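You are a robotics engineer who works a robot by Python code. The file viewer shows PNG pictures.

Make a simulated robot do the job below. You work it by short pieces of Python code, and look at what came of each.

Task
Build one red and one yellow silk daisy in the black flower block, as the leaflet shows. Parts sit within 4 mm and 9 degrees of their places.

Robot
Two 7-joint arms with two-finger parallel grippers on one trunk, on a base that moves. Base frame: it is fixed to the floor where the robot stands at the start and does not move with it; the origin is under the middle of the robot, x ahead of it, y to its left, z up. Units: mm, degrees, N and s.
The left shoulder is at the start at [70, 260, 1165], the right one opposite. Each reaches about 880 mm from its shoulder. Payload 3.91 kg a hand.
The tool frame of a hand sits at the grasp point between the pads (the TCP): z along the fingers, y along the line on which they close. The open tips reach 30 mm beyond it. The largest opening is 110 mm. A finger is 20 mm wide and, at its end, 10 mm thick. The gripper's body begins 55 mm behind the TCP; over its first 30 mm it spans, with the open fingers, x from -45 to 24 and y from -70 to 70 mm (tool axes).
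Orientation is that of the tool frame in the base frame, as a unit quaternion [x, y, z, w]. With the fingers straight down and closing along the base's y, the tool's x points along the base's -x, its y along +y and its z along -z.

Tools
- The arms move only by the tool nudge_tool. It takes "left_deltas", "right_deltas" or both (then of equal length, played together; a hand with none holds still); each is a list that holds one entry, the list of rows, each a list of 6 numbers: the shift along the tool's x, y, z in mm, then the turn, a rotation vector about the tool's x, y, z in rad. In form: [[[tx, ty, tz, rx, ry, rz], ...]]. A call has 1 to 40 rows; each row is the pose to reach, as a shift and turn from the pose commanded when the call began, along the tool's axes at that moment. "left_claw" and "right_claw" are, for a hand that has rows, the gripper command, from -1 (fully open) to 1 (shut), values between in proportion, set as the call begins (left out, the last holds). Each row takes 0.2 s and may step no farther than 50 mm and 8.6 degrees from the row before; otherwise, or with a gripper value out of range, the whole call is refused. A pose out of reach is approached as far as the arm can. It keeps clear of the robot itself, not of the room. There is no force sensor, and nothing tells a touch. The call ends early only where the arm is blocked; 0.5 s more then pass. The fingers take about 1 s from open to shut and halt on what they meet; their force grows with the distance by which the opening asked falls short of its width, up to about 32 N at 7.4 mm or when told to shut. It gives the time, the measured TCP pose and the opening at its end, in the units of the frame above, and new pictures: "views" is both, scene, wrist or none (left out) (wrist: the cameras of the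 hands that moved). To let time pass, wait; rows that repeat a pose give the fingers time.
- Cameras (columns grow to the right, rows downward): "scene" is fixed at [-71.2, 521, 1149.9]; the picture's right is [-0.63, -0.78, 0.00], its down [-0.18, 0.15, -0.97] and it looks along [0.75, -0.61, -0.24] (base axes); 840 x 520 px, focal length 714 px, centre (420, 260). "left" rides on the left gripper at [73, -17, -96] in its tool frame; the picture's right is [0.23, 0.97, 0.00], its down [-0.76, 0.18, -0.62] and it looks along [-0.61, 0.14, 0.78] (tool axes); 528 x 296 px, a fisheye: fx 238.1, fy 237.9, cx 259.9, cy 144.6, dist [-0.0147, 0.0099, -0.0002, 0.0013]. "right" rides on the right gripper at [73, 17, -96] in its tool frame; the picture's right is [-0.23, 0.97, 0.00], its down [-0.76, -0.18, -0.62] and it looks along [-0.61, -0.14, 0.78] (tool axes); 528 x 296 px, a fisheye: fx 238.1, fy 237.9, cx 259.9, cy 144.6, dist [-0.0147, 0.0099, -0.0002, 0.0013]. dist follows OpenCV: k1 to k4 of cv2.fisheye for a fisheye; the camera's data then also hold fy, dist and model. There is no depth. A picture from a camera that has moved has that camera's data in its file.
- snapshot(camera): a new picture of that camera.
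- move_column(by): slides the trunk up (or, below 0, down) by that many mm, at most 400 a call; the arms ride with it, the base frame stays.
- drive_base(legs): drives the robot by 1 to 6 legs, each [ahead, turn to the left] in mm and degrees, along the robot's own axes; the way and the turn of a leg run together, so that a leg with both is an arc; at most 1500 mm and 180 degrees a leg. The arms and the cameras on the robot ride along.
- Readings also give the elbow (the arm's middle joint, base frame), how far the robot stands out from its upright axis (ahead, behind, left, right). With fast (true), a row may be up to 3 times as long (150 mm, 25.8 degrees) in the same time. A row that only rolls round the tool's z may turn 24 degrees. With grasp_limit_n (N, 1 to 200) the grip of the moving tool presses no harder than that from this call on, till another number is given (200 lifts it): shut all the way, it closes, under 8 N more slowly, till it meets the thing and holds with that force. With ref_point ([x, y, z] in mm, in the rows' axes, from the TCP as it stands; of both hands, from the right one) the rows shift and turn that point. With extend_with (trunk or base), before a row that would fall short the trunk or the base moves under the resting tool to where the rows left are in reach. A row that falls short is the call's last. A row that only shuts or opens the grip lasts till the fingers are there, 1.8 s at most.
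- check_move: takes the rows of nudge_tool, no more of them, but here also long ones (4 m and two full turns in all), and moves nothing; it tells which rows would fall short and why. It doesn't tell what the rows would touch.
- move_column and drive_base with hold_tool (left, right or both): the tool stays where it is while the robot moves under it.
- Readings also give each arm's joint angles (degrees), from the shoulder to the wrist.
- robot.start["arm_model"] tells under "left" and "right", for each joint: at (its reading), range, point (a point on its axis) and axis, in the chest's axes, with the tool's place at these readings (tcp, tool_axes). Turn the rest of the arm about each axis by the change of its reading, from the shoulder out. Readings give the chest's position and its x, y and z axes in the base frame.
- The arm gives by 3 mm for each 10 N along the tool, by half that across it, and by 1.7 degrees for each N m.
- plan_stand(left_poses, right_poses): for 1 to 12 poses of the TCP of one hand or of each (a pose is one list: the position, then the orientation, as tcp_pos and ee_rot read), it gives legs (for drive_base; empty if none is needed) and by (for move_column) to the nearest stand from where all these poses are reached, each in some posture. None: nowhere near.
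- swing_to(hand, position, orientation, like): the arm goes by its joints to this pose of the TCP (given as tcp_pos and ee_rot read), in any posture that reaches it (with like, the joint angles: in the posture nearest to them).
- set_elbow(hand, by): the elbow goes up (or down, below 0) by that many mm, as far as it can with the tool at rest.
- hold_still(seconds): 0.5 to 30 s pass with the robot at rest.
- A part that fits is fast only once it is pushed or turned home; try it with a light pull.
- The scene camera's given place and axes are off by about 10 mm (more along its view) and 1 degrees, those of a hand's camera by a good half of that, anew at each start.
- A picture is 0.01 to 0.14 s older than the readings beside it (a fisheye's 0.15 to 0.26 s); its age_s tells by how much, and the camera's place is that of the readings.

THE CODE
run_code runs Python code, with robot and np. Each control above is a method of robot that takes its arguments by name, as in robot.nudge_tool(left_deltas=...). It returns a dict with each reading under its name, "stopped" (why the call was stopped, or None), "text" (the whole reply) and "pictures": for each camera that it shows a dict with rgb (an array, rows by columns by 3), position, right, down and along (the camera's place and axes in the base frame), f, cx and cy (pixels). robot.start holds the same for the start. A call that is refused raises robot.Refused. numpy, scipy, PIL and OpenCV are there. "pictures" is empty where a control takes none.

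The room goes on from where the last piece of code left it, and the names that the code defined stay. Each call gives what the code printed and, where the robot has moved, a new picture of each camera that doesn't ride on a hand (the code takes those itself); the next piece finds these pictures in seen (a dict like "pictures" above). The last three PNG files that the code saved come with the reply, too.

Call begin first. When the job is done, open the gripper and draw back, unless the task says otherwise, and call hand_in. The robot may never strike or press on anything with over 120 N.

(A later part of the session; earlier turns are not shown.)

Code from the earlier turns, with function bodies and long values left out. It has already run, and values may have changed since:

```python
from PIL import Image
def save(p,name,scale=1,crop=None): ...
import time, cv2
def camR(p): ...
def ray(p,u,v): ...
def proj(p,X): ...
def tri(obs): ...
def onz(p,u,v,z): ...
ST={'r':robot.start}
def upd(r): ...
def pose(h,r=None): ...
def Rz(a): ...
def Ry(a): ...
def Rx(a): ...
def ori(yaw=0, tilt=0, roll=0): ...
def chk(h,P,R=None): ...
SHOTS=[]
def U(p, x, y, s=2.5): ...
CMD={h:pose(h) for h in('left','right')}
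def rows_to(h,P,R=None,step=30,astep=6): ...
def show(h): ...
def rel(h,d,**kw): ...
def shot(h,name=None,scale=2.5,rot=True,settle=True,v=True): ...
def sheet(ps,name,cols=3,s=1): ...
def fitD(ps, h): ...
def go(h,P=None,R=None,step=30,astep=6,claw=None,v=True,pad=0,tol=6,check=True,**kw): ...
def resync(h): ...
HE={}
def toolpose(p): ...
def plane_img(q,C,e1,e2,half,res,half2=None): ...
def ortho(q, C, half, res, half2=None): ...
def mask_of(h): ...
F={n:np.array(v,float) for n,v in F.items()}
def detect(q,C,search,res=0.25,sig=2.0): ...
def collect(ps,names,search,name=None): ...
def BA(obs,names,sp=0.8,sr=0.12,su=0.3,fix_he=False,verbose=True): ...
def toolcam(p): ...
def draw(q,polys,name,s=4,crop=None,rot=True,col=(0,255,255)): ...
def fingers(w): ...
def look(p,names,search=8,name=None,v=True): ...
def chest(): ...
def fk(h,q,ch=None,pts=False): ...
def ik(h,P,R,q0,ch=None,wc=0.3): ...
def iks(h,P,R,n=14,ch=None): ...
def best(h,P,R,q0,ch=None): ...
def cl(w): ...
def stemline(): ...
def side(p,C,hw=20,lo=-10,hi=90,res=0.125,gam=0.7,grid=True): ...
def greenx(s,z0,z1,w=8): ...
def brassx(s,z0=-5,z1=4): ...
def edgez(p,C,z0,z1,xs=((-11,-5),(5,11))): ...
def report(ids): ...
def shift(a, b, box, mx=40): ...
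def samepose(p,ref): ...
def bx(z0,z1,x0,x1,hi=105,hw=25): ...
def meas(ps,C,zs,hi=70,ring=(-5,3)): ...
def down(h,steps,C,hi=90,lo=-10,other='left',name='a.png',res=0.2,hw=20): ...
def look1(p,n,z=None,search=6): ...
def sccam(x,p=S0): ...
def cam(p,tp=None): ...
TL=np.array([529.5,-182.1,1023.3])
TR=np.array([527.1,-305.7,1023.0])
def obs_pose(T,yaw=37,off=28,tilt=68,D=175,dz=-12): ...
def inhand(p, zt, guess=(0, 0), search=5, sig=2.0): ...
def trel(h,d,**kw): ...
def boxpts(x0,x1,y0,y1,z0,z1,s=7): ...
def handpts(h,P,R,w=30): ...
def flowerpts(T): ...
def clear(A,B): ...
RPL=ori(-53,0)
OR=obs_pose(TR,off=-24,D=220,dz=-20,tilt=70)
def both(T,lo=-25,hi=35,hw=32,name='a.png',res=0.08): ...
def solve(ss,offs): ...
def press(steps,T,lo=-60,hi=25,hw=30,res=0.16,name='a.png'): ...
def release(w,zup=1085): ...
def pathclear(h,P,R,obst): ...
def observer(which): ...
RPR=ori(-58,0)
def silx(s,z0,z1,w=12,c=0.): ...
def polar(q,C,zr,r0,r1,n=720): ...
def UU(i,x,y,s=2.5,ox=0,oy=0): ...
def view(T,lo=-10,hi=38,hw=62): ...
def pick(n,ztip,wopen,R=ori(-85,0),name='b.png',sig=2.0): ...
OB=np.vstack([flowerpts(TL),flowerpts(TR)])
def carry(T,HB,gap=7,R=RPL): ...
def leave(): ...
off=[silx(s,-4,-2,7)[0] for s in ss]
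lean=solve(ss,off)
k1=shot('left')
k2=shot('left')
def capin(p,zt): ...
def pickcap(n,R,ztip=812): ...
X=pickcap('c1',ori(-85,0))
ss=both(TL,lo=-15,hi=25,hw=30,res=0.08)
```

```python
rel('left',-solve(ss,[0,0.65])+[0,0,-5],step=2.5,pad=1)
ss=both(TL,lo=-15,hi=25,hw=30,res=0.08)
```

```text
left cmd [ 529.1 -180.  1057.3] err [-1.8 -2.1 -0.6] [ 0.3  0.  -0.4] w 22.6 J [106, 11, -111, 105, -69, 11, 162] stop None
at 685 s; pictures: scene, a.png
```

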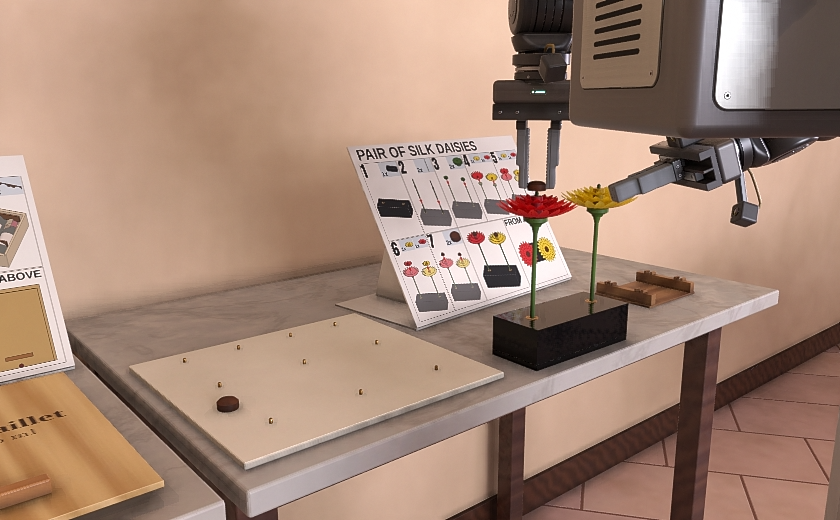

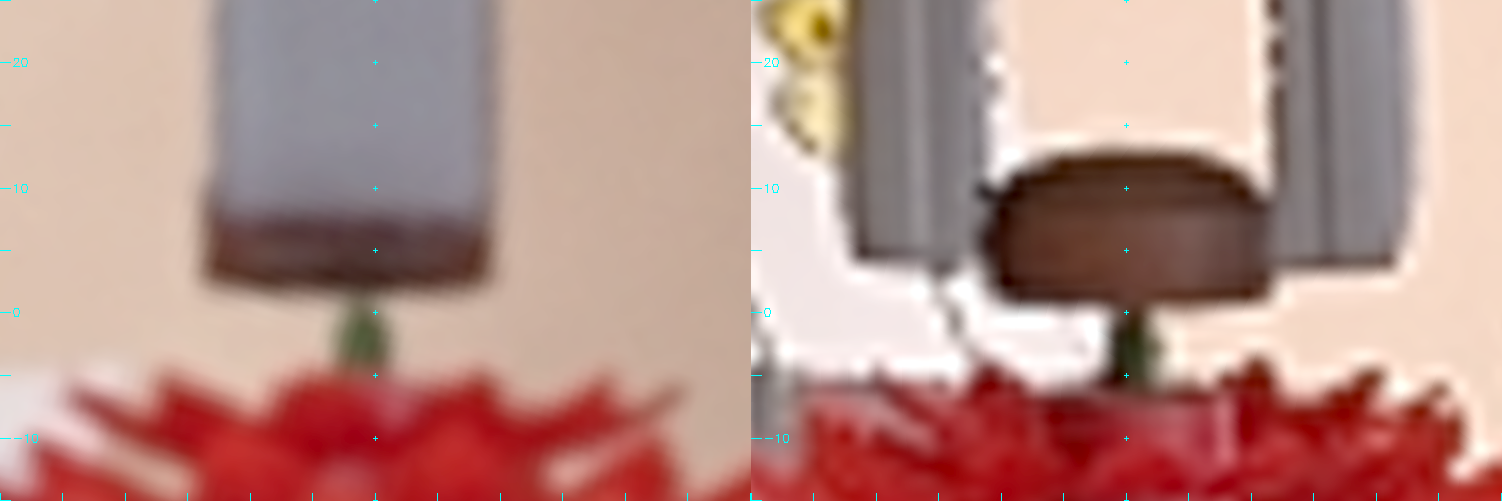

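```python
rel('left',-solve(ss,[-1.1,-0.3]),pad=1)
ps=press([0,3,3,2.5,2],TL,lo=-25,hi=20,hw=24,res=0.15)
```

```text
left cmd [ 529.6 -181.1 1057.3] err [-2.  -1.2 -0.7] [ 0.3  0.  -0.3] w 22.6 J [106, 11, -111, 105, -69, 11, 162] stop None
left cmd [ 529.6 -181.1 1057.3] err [ 0.6 -1.   0.2] [ 0.3  0.  -0.3] w 22.6 J [106, 11, -111, 105, -69, 11, 162] stop None
left cmd [ 529.6 -181.1 1054.3] err [ 0.2 -0.6 -1.7] [ 0.3  0.  -0.3] w 22.6 J [106, 11, -111, 105, -69, 11, 161] stop None
left cmd [ 529.6 -181.1 1051.3] err [ 0.4  0.3 -0.7] [ 0.3  0.  -0.3] w 22.6 J [106, 11, -111, 105, -69, 10, 161] stop None
left cmd [ 529.6 -181.1 1048.8] err [-0.8 -1.3  1.8] [ 0.3  0.  -0.3] w 22.6 J [106, 11, -111, 105, -69, 10, 161] stop None
left cmd [ 529.6 -181.1 1046.8] err [-1.  -1.6  3.8] [ 0.1 -0.1 -0.3] w 22.6 J [106, 11, -111, 105, -69, 10, 161] stop None
at 691 s; pictures: scene, a.png
```

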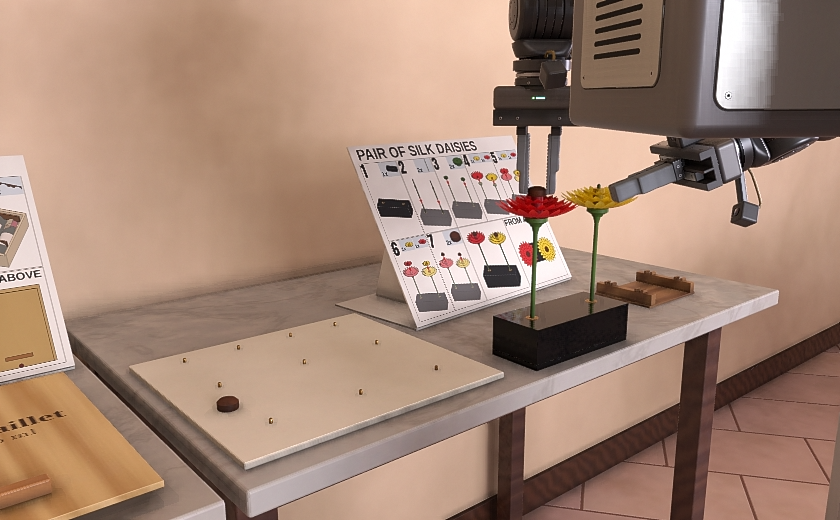

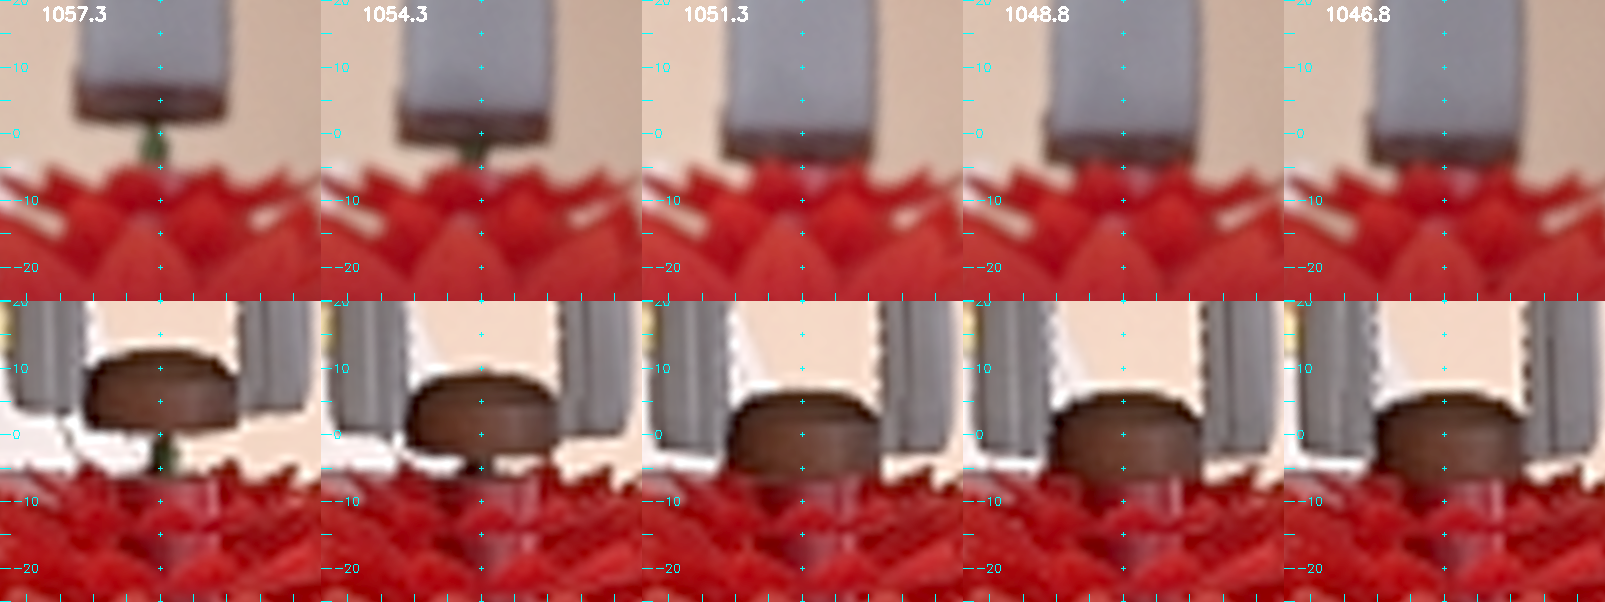

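```python
ps=press([0,2,2,1.5],TL,lo=-20,hi=12,hw=18,res=0.09)
```

```text
left cmd [ 529.6 -181.1 1046.8] err [-1.  -1.6  3.8] [ 0.1 -0.1 -0.3] w 22.6 J [106, 11, -111, 105, -69, 10, 161] stop None
left cmd [ 529.6 -181.1 1044.8] err [-0.8 -1.3  5.7] [ 0.1 -0.2 -0.2] w 22.6 J [106, 11, -111, 105, -69, 10, 161] stop None
left cmd [ 529.6 -181.1 1042.8] err [ 0.2 -1.3  7.6] [-0.1 -0.2 -0.2] w 22.6 J [106, 11, -111, 105, -69, 10, 161] stop None
left cmd [ 529.6 -181.1 1041.3] err [-1.3 -0.7  8.1] [-0.1 -0.2 -0.2] w 22.6 J [106, 11, -111, 105, -69, 10, 161] stop None
at 695 s; pictures: scene, a.png
```

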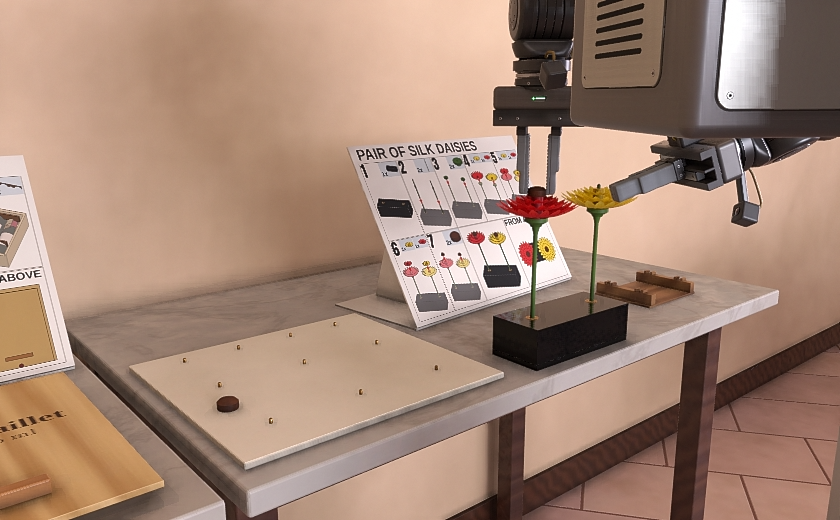

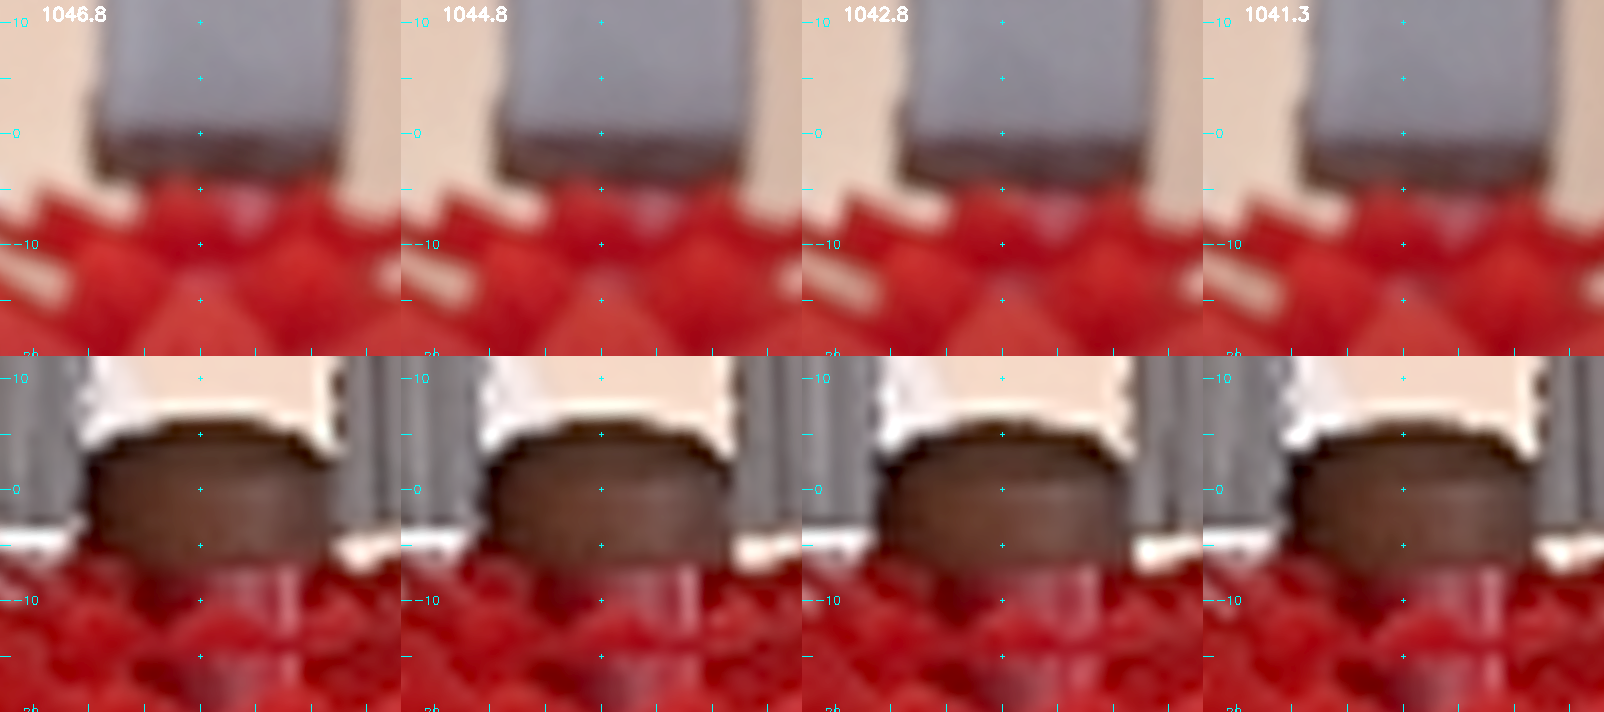

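```python
ps=press([-9,-3,3,3],TL,lo=-50,hi=15,hw=24,res=0.125)
```

```text
left cmd [ 529.6 -181.1 1050.3] err [ 0.4 -1.2  0.1] [ 0.1 -0.1 -0.1] w 22.6 J [106, 11, -111, 105, -69, 10, 161] stop None
left cmd [ 529.6 -181.1 1053.3] err [-0.6 -3.  -1.3] [ 0.1 -0.1 -0.1] w 22.6 J [106, 11, -111, 105, -69, 11, 161] stop None
left cmd [ 529.6 -181.1 1050.3] err [-0.1 -1.7  0.7] [ 0.1 -0.1 -0.1] w 22.6 J [106, 11, -111, 105, -69, 10, 161] stop None
left cmd [ 529.6 -181.1 1047.3] err [-0.2 -3.   3.7] [ 0.1 -0.2 -0.1] w 22.6 J [105, 11, -111, 105, -69, 10, 161] stop None
at 700 s; pictures: scene, a.png
```

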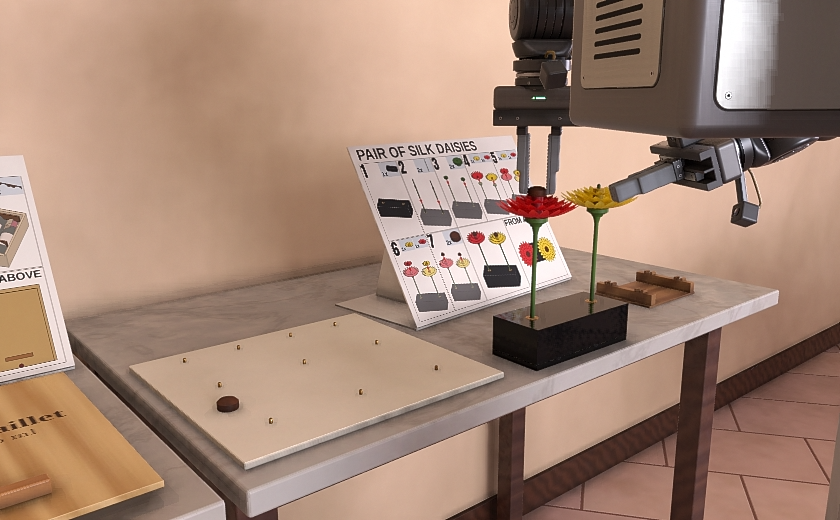

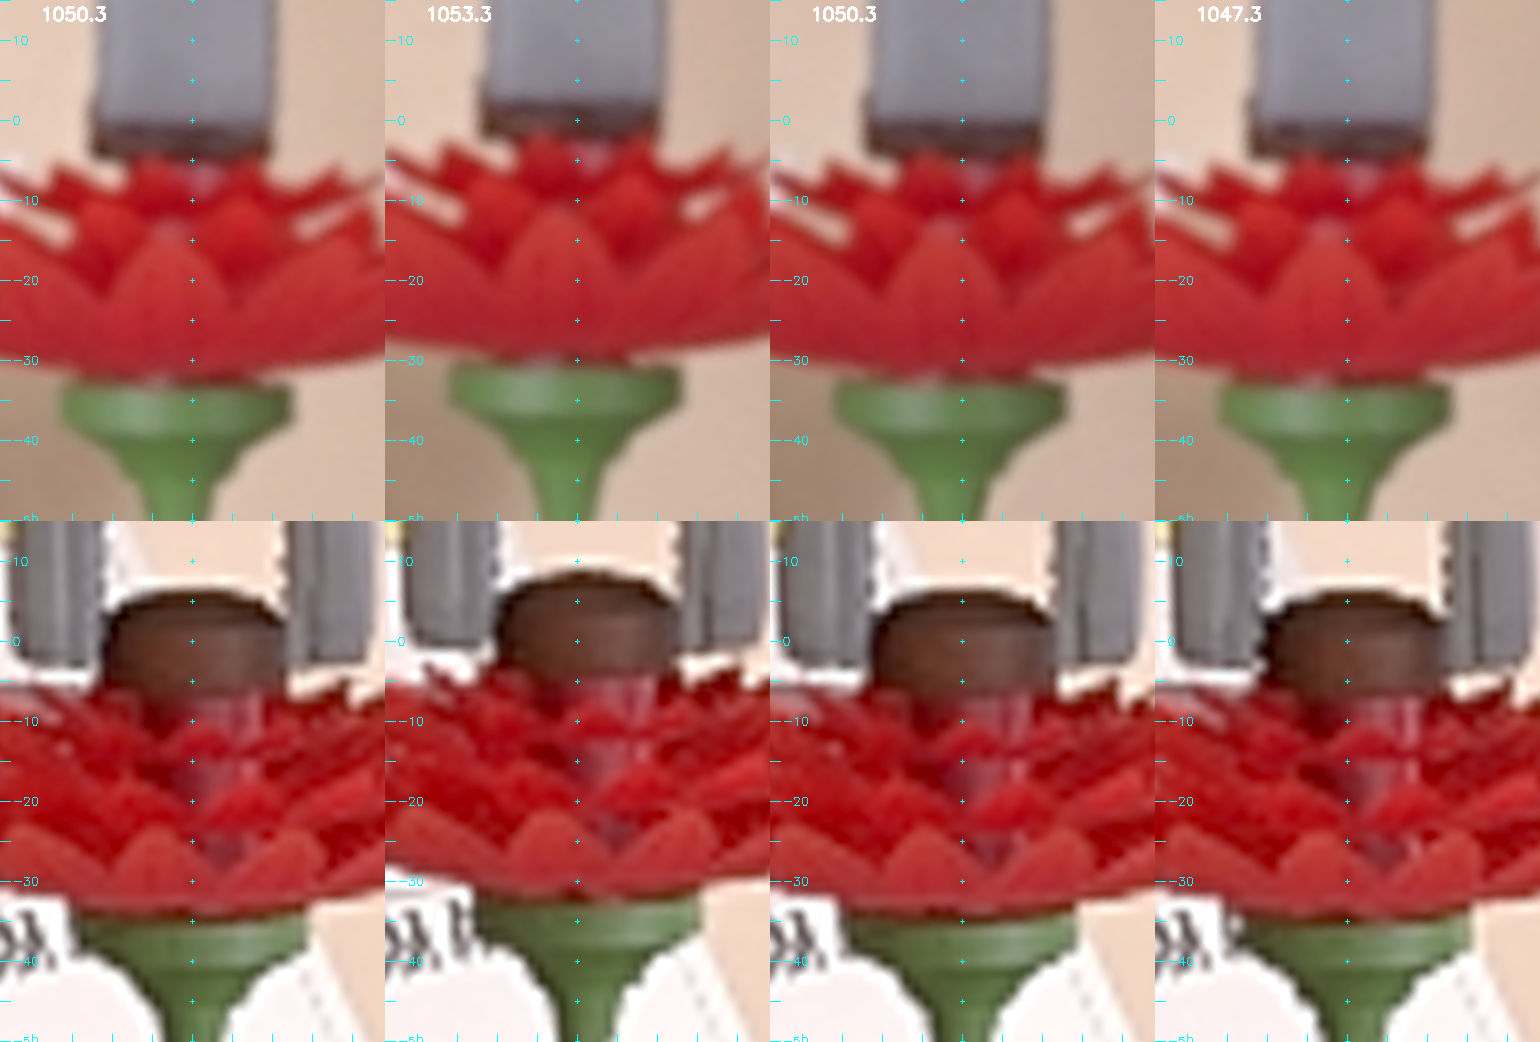

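```python
rel('left',solve(ss,[0.6,-0.7])+[0,0,3.2],pad=1,tol=8)
go('left',claw=cl(32),pad=5)
go('left',np.r_[CMD['left'][0][:2],1090],step=6)
ss=both(TL,lo=-55,hi=12,hw=60,res=0.16,name='c.png')
print('red cap',[silx(s,-2,1,17) for s in ss])
leave()
observer('R')
ss=both(TR,lo=-55,hi=10,hw=60,res=0.16,name='d.png')
off=[silx(s,-3,-1,8)[0] for s in ss]; print(off); lean=solve(ss,off)
X=pickcap('c2',ori(-70,0))
rel('left',[10,-10,60],step=20)
carry(TR+lean+[-0.5,1.5,0],np.array([X[0],0,32.5]),R=RPR,gap=6)
ss=both(TR,lo=-15,hi=25,hw=30,res=0.08)
```

```text
left cmd [ 530.5 -181.1 1050.5] err [ 1.3 -2.3 -0.4] [ 0.2  0.1 -0.2] w 22.6 J [106, 11, -111, 104, -69, 11, 161] stop None
left cmd [ 530.5 -181.1 1050.5] err [ 1.6 -3.7 -1.9] [0.1 0.2 0.1] w 31.6 J [105, 11, -111, 104, -69, 10, 161] stop None
left cmd [ 530.5 -181.1 1090. ] err [ 0.2 -0.5  0.2] [0.1 0.1 0.1] w 31.6 J [110, 12, -109, 106, -70, 15, 162] stop None
red cap [(2.4, 23.7), (-1.12, 25.6)]
right cmd [ 462.1 -424.5 1038.3] err [-1.7 -1.9  1.5] [-0.  -0.  -0.1] w 0.0 J [75, 52, -111, 118, 13, -24, 73] stop None
[-2.8, 1.84]
hover [-0.25 -0.45 45.  ] -1.5
left cmd [627.3 205.  842. ] err [-1.7  1.4 -0.1] [-0.3  0.  -0.2] w 33.7 J [80, 68, -121, 109, -52, -16, 88] stop None
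down [ 0.1  1.4 28. ] -0.8
left cmd [628.3 205.5 842. ] err [ 0.3 -0.4 -1.3] [-0.2 -0.1 -0.2] w 22.5 J [80, 68, -121, 108, -52, -15, 88] stop None
left cmd [628.3 205.5 882. ] err [-0.5 -0.8 -0.9] [-0.2 -0.1 -0.2] w 22.5 J [85, 71, -119, 113, -59, -14, 91] stop None
lifted [ 0.8   0.55 28.  ]
left cmd [638.3 195.5 942. ] err [-0.3  0.1 -0.7] [-0.1 -0.1 -0.2] w 22.5 J [93, 72, -114, 117, -70, -9, 95] stop None
left cmd [ 523.9 -303.7 1061.5] err [ 0.5 -0.5  0.9] [-0.2  0.3  0.1] w 22.5 J [107, -7, -115, 76, -67, 23, 148] stop None
at 733 s; pictures: scene, d.png, b.png, a.png
```

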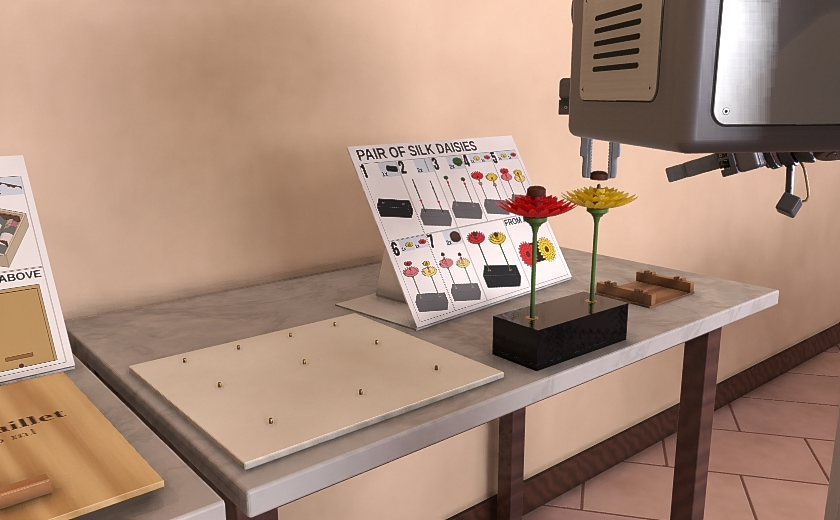

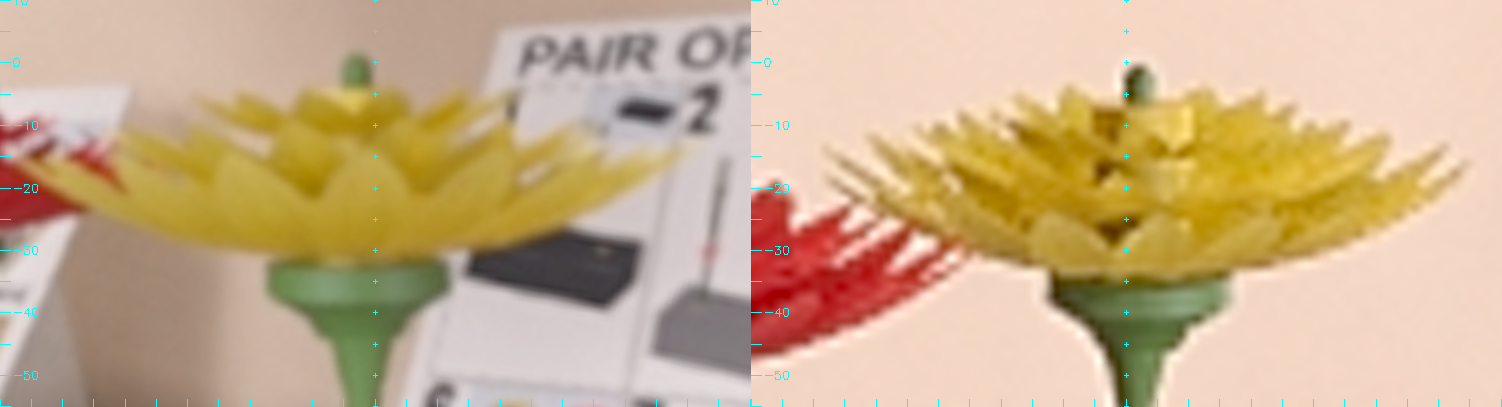

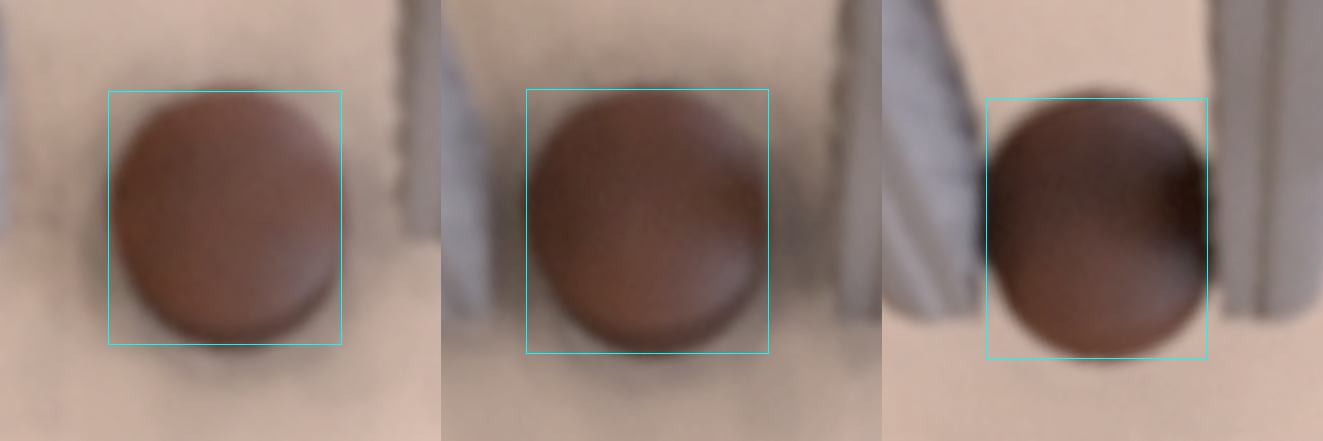

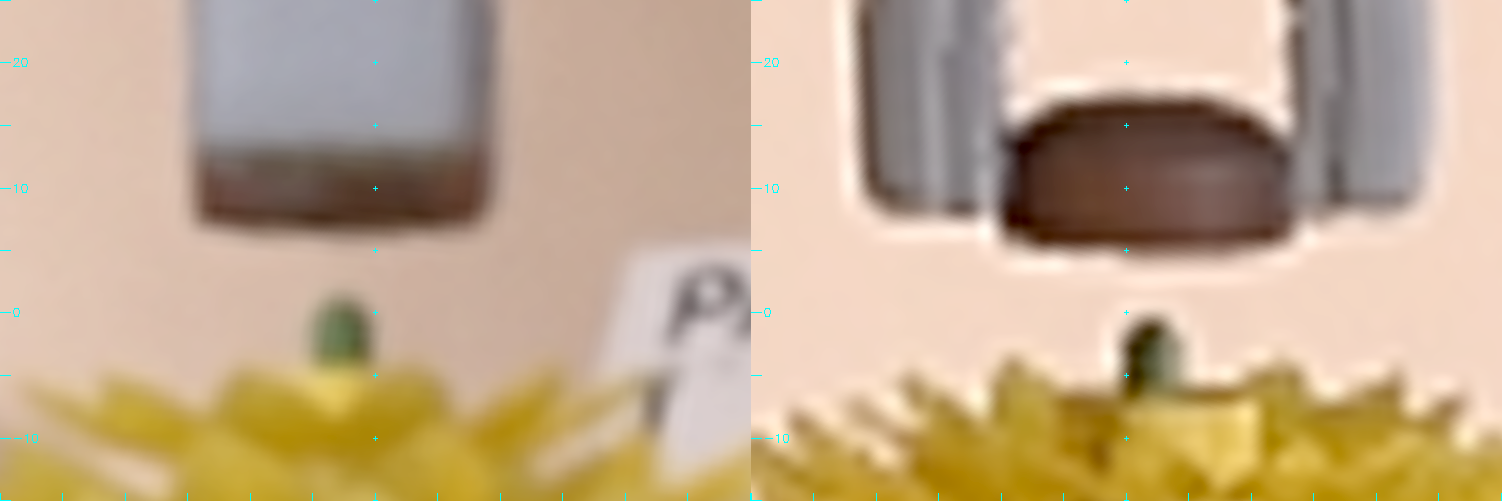

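```python
rel('left',[0,0,-4.2],step=2.5,pad=1)
ss=both(TR,lo=-15,hi=25,hw=30,res=0.08)
```

```text
left cmd [ 523.9 -303.7 1057.3] err [ 0.4 -0.8 -0.4] [-0.2  0.3  0.1] w 22.5 J [107, -7, -115, 76, -67, 22, 148] stop None
at 734 s; pictures: scene, a.png
```

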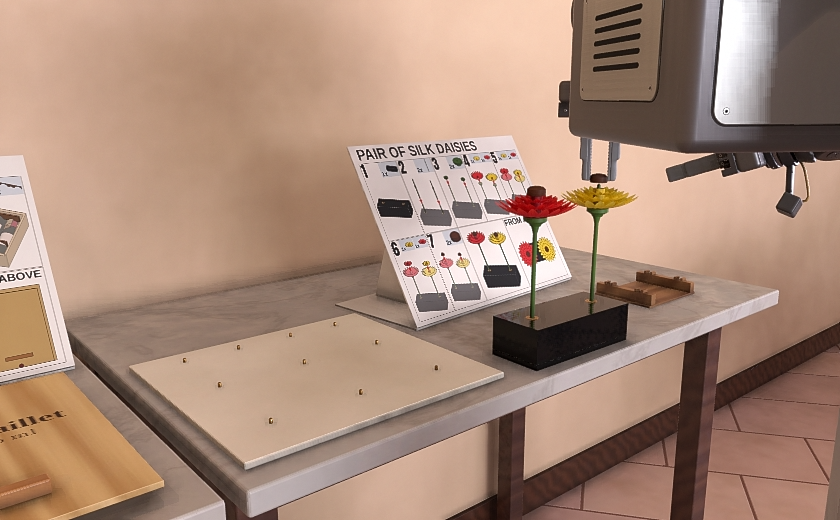

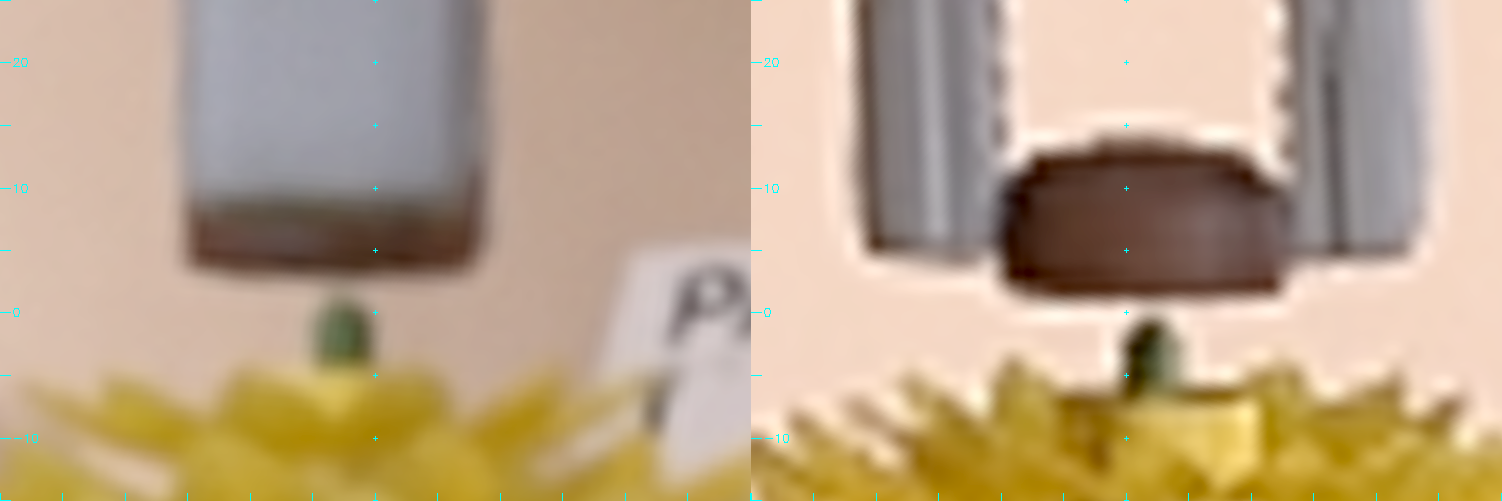

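```python
rel('left',-solve(ss,[-0.9,-0.3]),pad=1)
ps=press([0,3,3],TR,lo=-25,hi=20,hw=24,res=0.1)
```

```text
left cmd [ 524.2 -304.6 1057.3] err [-0.2 -0.2  0.5] [-0.2  0.1  0.1] w 22.5 J [107, -7, -115, 76, -67, 23, 148] stop None
left cmd [ 524.2 -304.6 1057.3] err [0.3 0.1 0.4] [-0.2  0.1  0.1] w 22.5 J [107, -7, -115, 76, -67, 23, 148] stop None
left cmd [ 524.2 -304.6 1054.3] err [-0.  -1.7  0.6] [-0.2  0.1  0.1] w 22.5 J [106, -7, -115, 76, -67, 22, 148] stop None
left cmd [ 524.2 -304.6 1051.3] err [ 0.3 -1.8  0.3] [-0.2  0.3  0.1] w 22.5 J [106, -7, -115, 76, -67, 22, 148] stop None
at 738 s; pictures: scene, a.png
```

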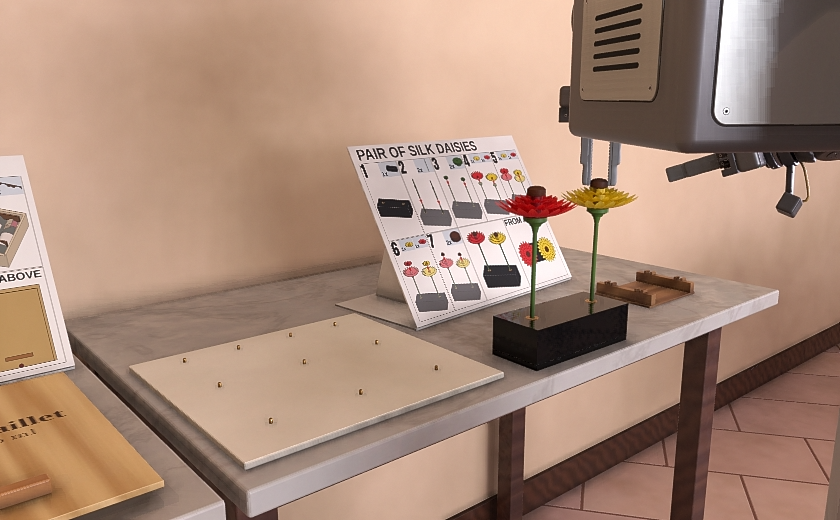

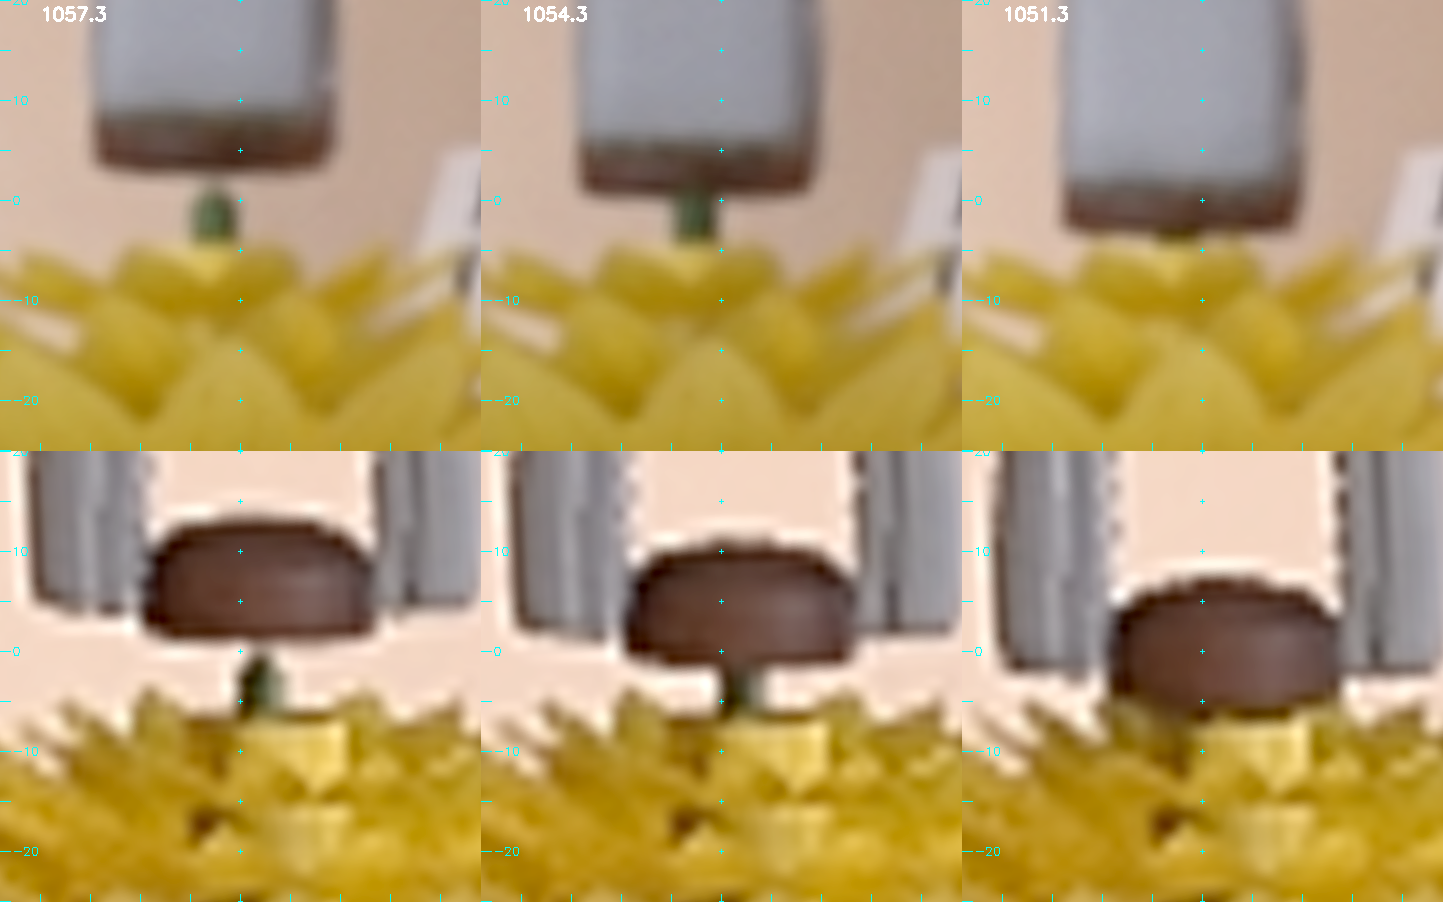

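```python
rel('left',solve(ss,[2.6,-2.5]),step=1.2,pad=1)
ps=press([3,4,3.5,-9,-3],TR,lo=-50,hi=15,hw=24,res=0.15)
```

```text
left cmd [ 527.7 -305.2 1051.3] err [-1.  -1.9  0.3] [-0.2  0.3  0.1] w 22.5 J [106, -7, -116, 74, -67, 23, 147] stop None
left cmd [ 527.7 -305.2 1048.3] err [ 0.1 -2.1  2.6] [-0.2  0.1  0.1] w 22.5 J [106, -8, -116, 74, -67, 22, 147] stop None
left cmd [ 527.7 -305.2 1044.3] err [-1.3 -2.1  5.7] [-0.3  0.   0. ] w 22.5 J [106, -8, -116, 74, -67, 22, 147] stop None
left cmd [ 527.7 -305.2 1040.8] err [-0.5 -0.1  9.1] [-0.3 -0.1  0. ] w 22.5 J [106, -8, -116, 74, -67, 22, 147] stop None
left cmd [ 527.7 -305.2 1049.8] err [ 0.5 -1.9  1. ] [-0.2  0.1  0. ] w 22.5 J [106, -8, -116, 74, -67, 22, 147] stop None
left cmd [ 527.7 -305.2 1052.8] err [ 0.3 -1.4  0.2] [-0.1  0.1  0. ] w 22.5 J [106, -8, -115, 74, -67, 23, 147] stop None
at 746 s; pictures: scene, a.png
```

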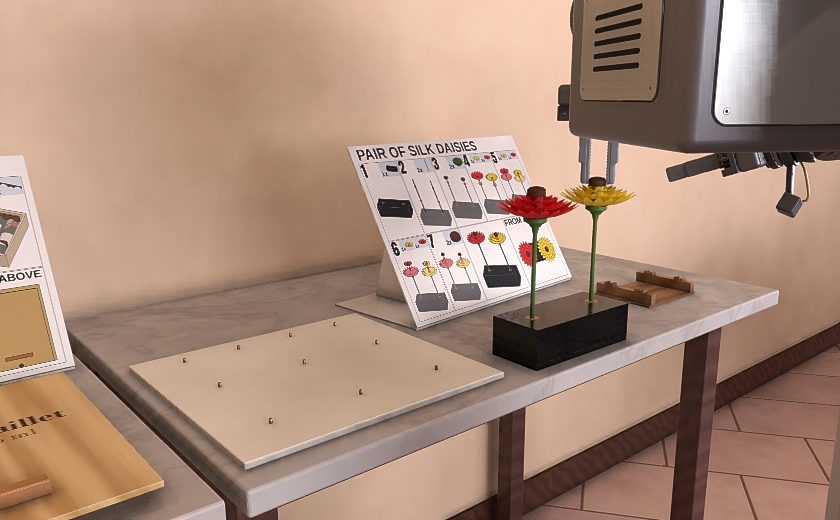

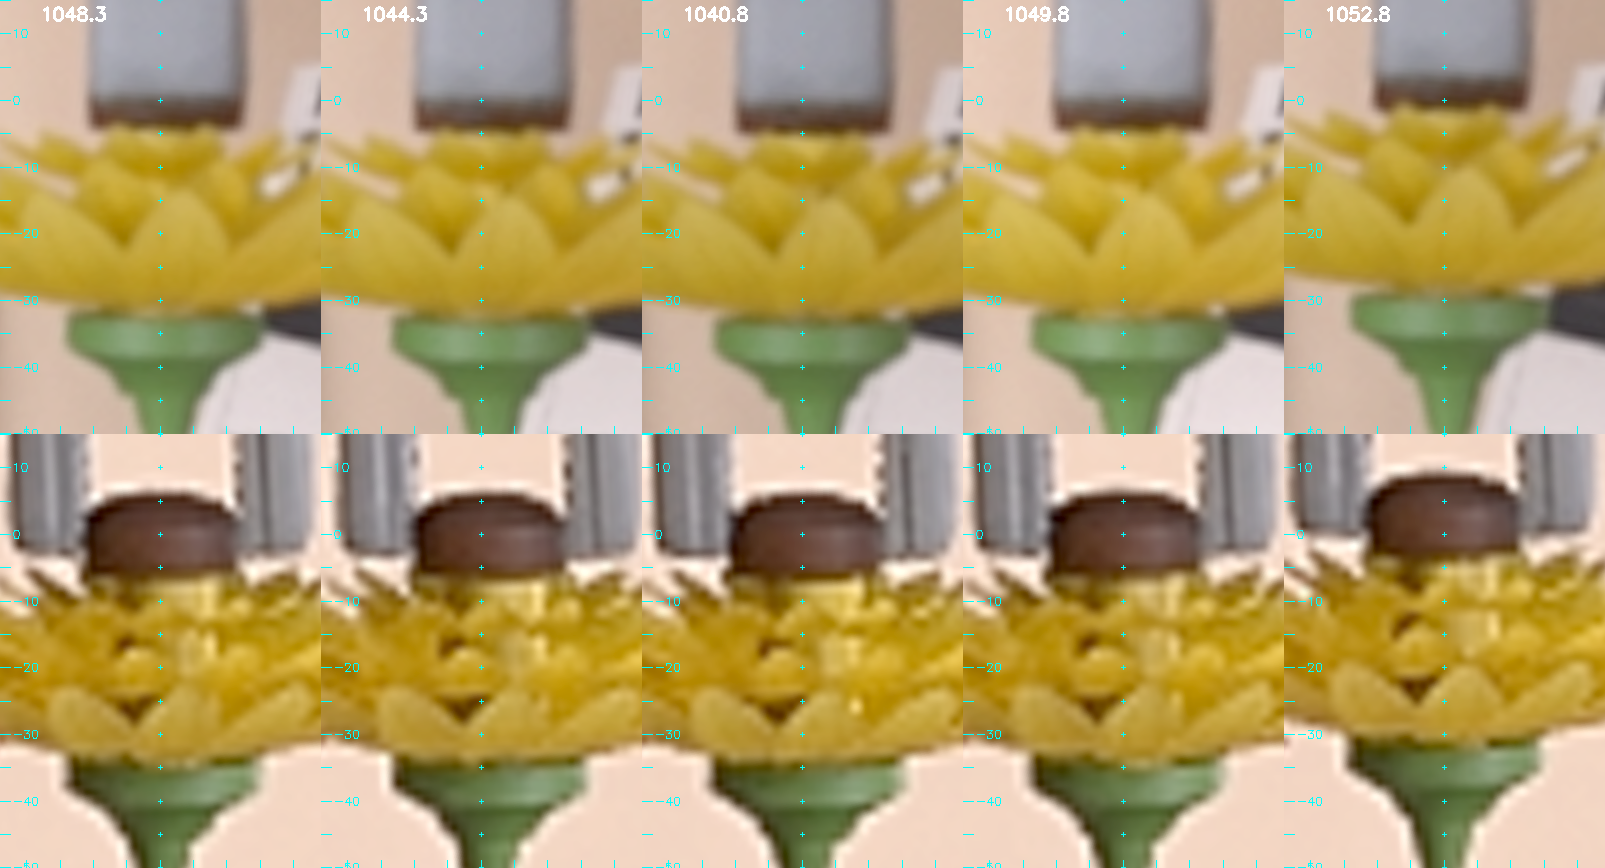

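```python
rel('left',[0,0,-5.5],step=2,pad=2,tol=9)
rel('left',[0,0,2.7],pad=1,tol=8)
go('left',claw=cl(32),pad=5)
go('left',np.r_[CMD['left'][0][:2],1090],step=6)
leave()
# a viewpoint from which the right camera sees sockets and heads together
def farview(yaw,D=330,z=965,tilt=55,off=0):
    M=(TL+TR)/2; R=ori(yaw+off,tilt); d=np.array([np.cos(np.radians(yaw)),np.sin(np.radians(yaw)),0])
    return np.r_[(M-d*D)[:2],z]-R@HE['right'][0],R
P,R=farview(37,D=300,z=960,tilt=60); print(P.round(),best('right',P,R,ST['r']['right_joint angles']),pathclear('right',P,R,OB))
go('right',CMD['right'][0]+[-50,0,0]); print(pathclear('right',P,R,OB))
go('right',P,R,claw=-1)
f1=shot('right'); sc=shot('scene')
Image.fromarray(np.hstack([side(p,F[n],hw=25,lo=-12,hi=182,res=0.2)['im'] for p in(f1,sc) for n in('hL','hR')])).save('a.png')
draw(cam(f1),[],'b.png',2);
```

```text
left cmd [ 527.7 -305.2 1047.3] err [-0.9 -2.4  3.4] [-0.2  0.1  0. ] w 22.5 J [106, -8, -115, 74, -67, 22, 147] stop None
left cmd [ 527.7 -305.2 1050. ] err [-1.1 -2.9  0.8] [-0.1  0.1  0. ] w 22.5 J [106, -8, -115, 74, -67, 22, 147] stop None
left cmd [ 527.7 -305.2 1050. ] err [-1.  -1.4  0.8] [0. 0. 0.] w 31.5 J [106, -8, -115, 74, -68, 22, 147] stop None
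left cmd [ 527.7 -305.2 1090. ] err [-1.7 -1.4 -0.3] [0. 0. 0.] w 31.5 J [109, -7, -113, 75, -70, 25, 146] stop None
[ 388. -364.  976.] [75, 54, -114, 120, -2, -6, 65] e0 m24 41
right cmd [ 412.1 -424.5 1038.3] err [ 0.6 -2.9 -0.9] [-0.1  0.2 -0.1] w 0.0 J [73, 60, -111, 126, 14, -23, 68] stop None
65
right cmd [ 387.9 -364.3  975.5] err [-1.6 -1.7 -2.1] [ 0.1  0.1 -0.2] w 110.0 J [77, 54, -117, 120, 0, -6, 65] stop None
shot 400 right
shot 401 scene
at 759 s; pictures: scene, a.png, b.png
```

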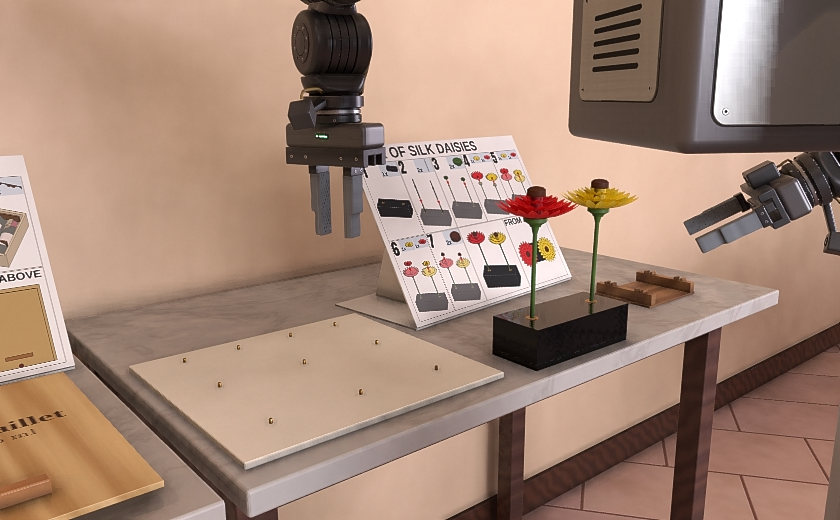

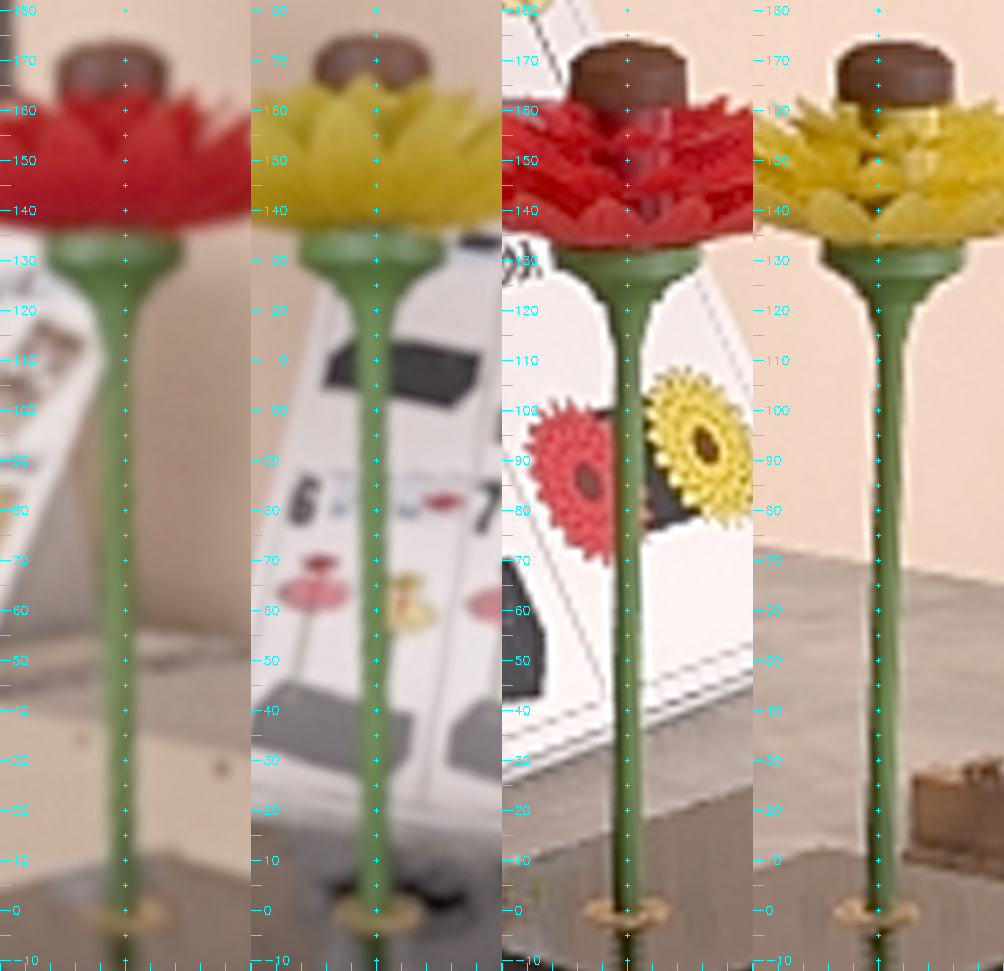

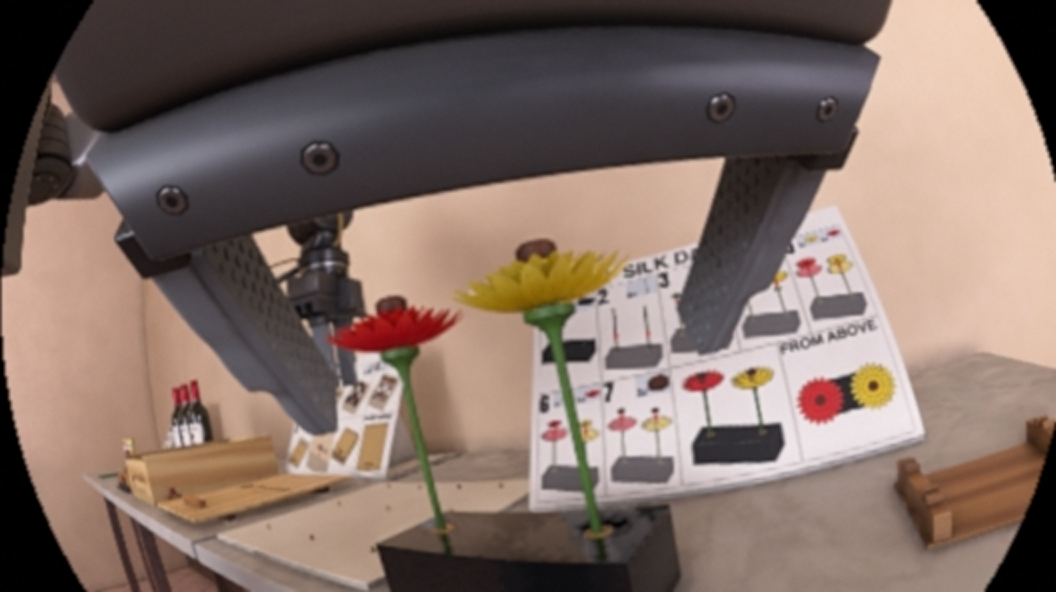

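```python
def capx(p,n):
    s=side(p,F[n],hw=25,lo=160,hi=180,res=0.1)
    return silx(s,166.5,169.5,17)
upd(robot.hold_still(seconds=8))
f2=shot('right',v=False); sc=shot('scene',v=False)
print([[capx(p,n) for n in('hL','hR')] for p in(f1,f2,sc)])
go('right',CMD['right'][0]+[-20,-20,0],claw=cl(2),v=False)
go('right',OR[0]+[-50,0,0],OR[1],v=False); go('right',*OR)
go('left',[620,-60,1100],ori(-60,0),v=False,tol=9,claw=cl(34))
go('left',[590,-220,1100],RPR,v=False,tol=9)
B=np.array([527.7,-305.2,0])+solve(ss,[-1.2,3.0])
go('left',B+[0,0,1090],RPR,step=20,tol=8)
go('left',B+[0,0,1068],RPR,step=6)
ss=both(TR,lo=-15,hi=25,hw=32,res=0.08)
```

```text
[[(-2.6, 23.8), (-0.85, 25.1)], [(-2.9, 23.8), (-1.0, 24.8)], [(0.05, 23.5), (3.3, 23.8)]]
right cmd [ 462.1 -424.5 1038.3] err [-3.8 -3.6  0.5] [-0.2  0.1 -0.3] w 0.0 J [76, 53, -111, 119, 12, -24, 73] stop None
left cmd [ 524.6 -306.  1090. ] err [-1.2 -3.5  1.4] [ 0.1 -0.3 -0.1] w 33.9 J [110, -8, -113, 74, -70, 25, 146] stop None
left cmd [ 524.6 -306.  1068. ] err [ 0.3 -1.9  0.7] [ 0.1 -0.3 -0.2] w 33.9 J [108, -8, -114, 75, -68, 24, 147] stop None
at 779 s; pictures: scene, a.png
```

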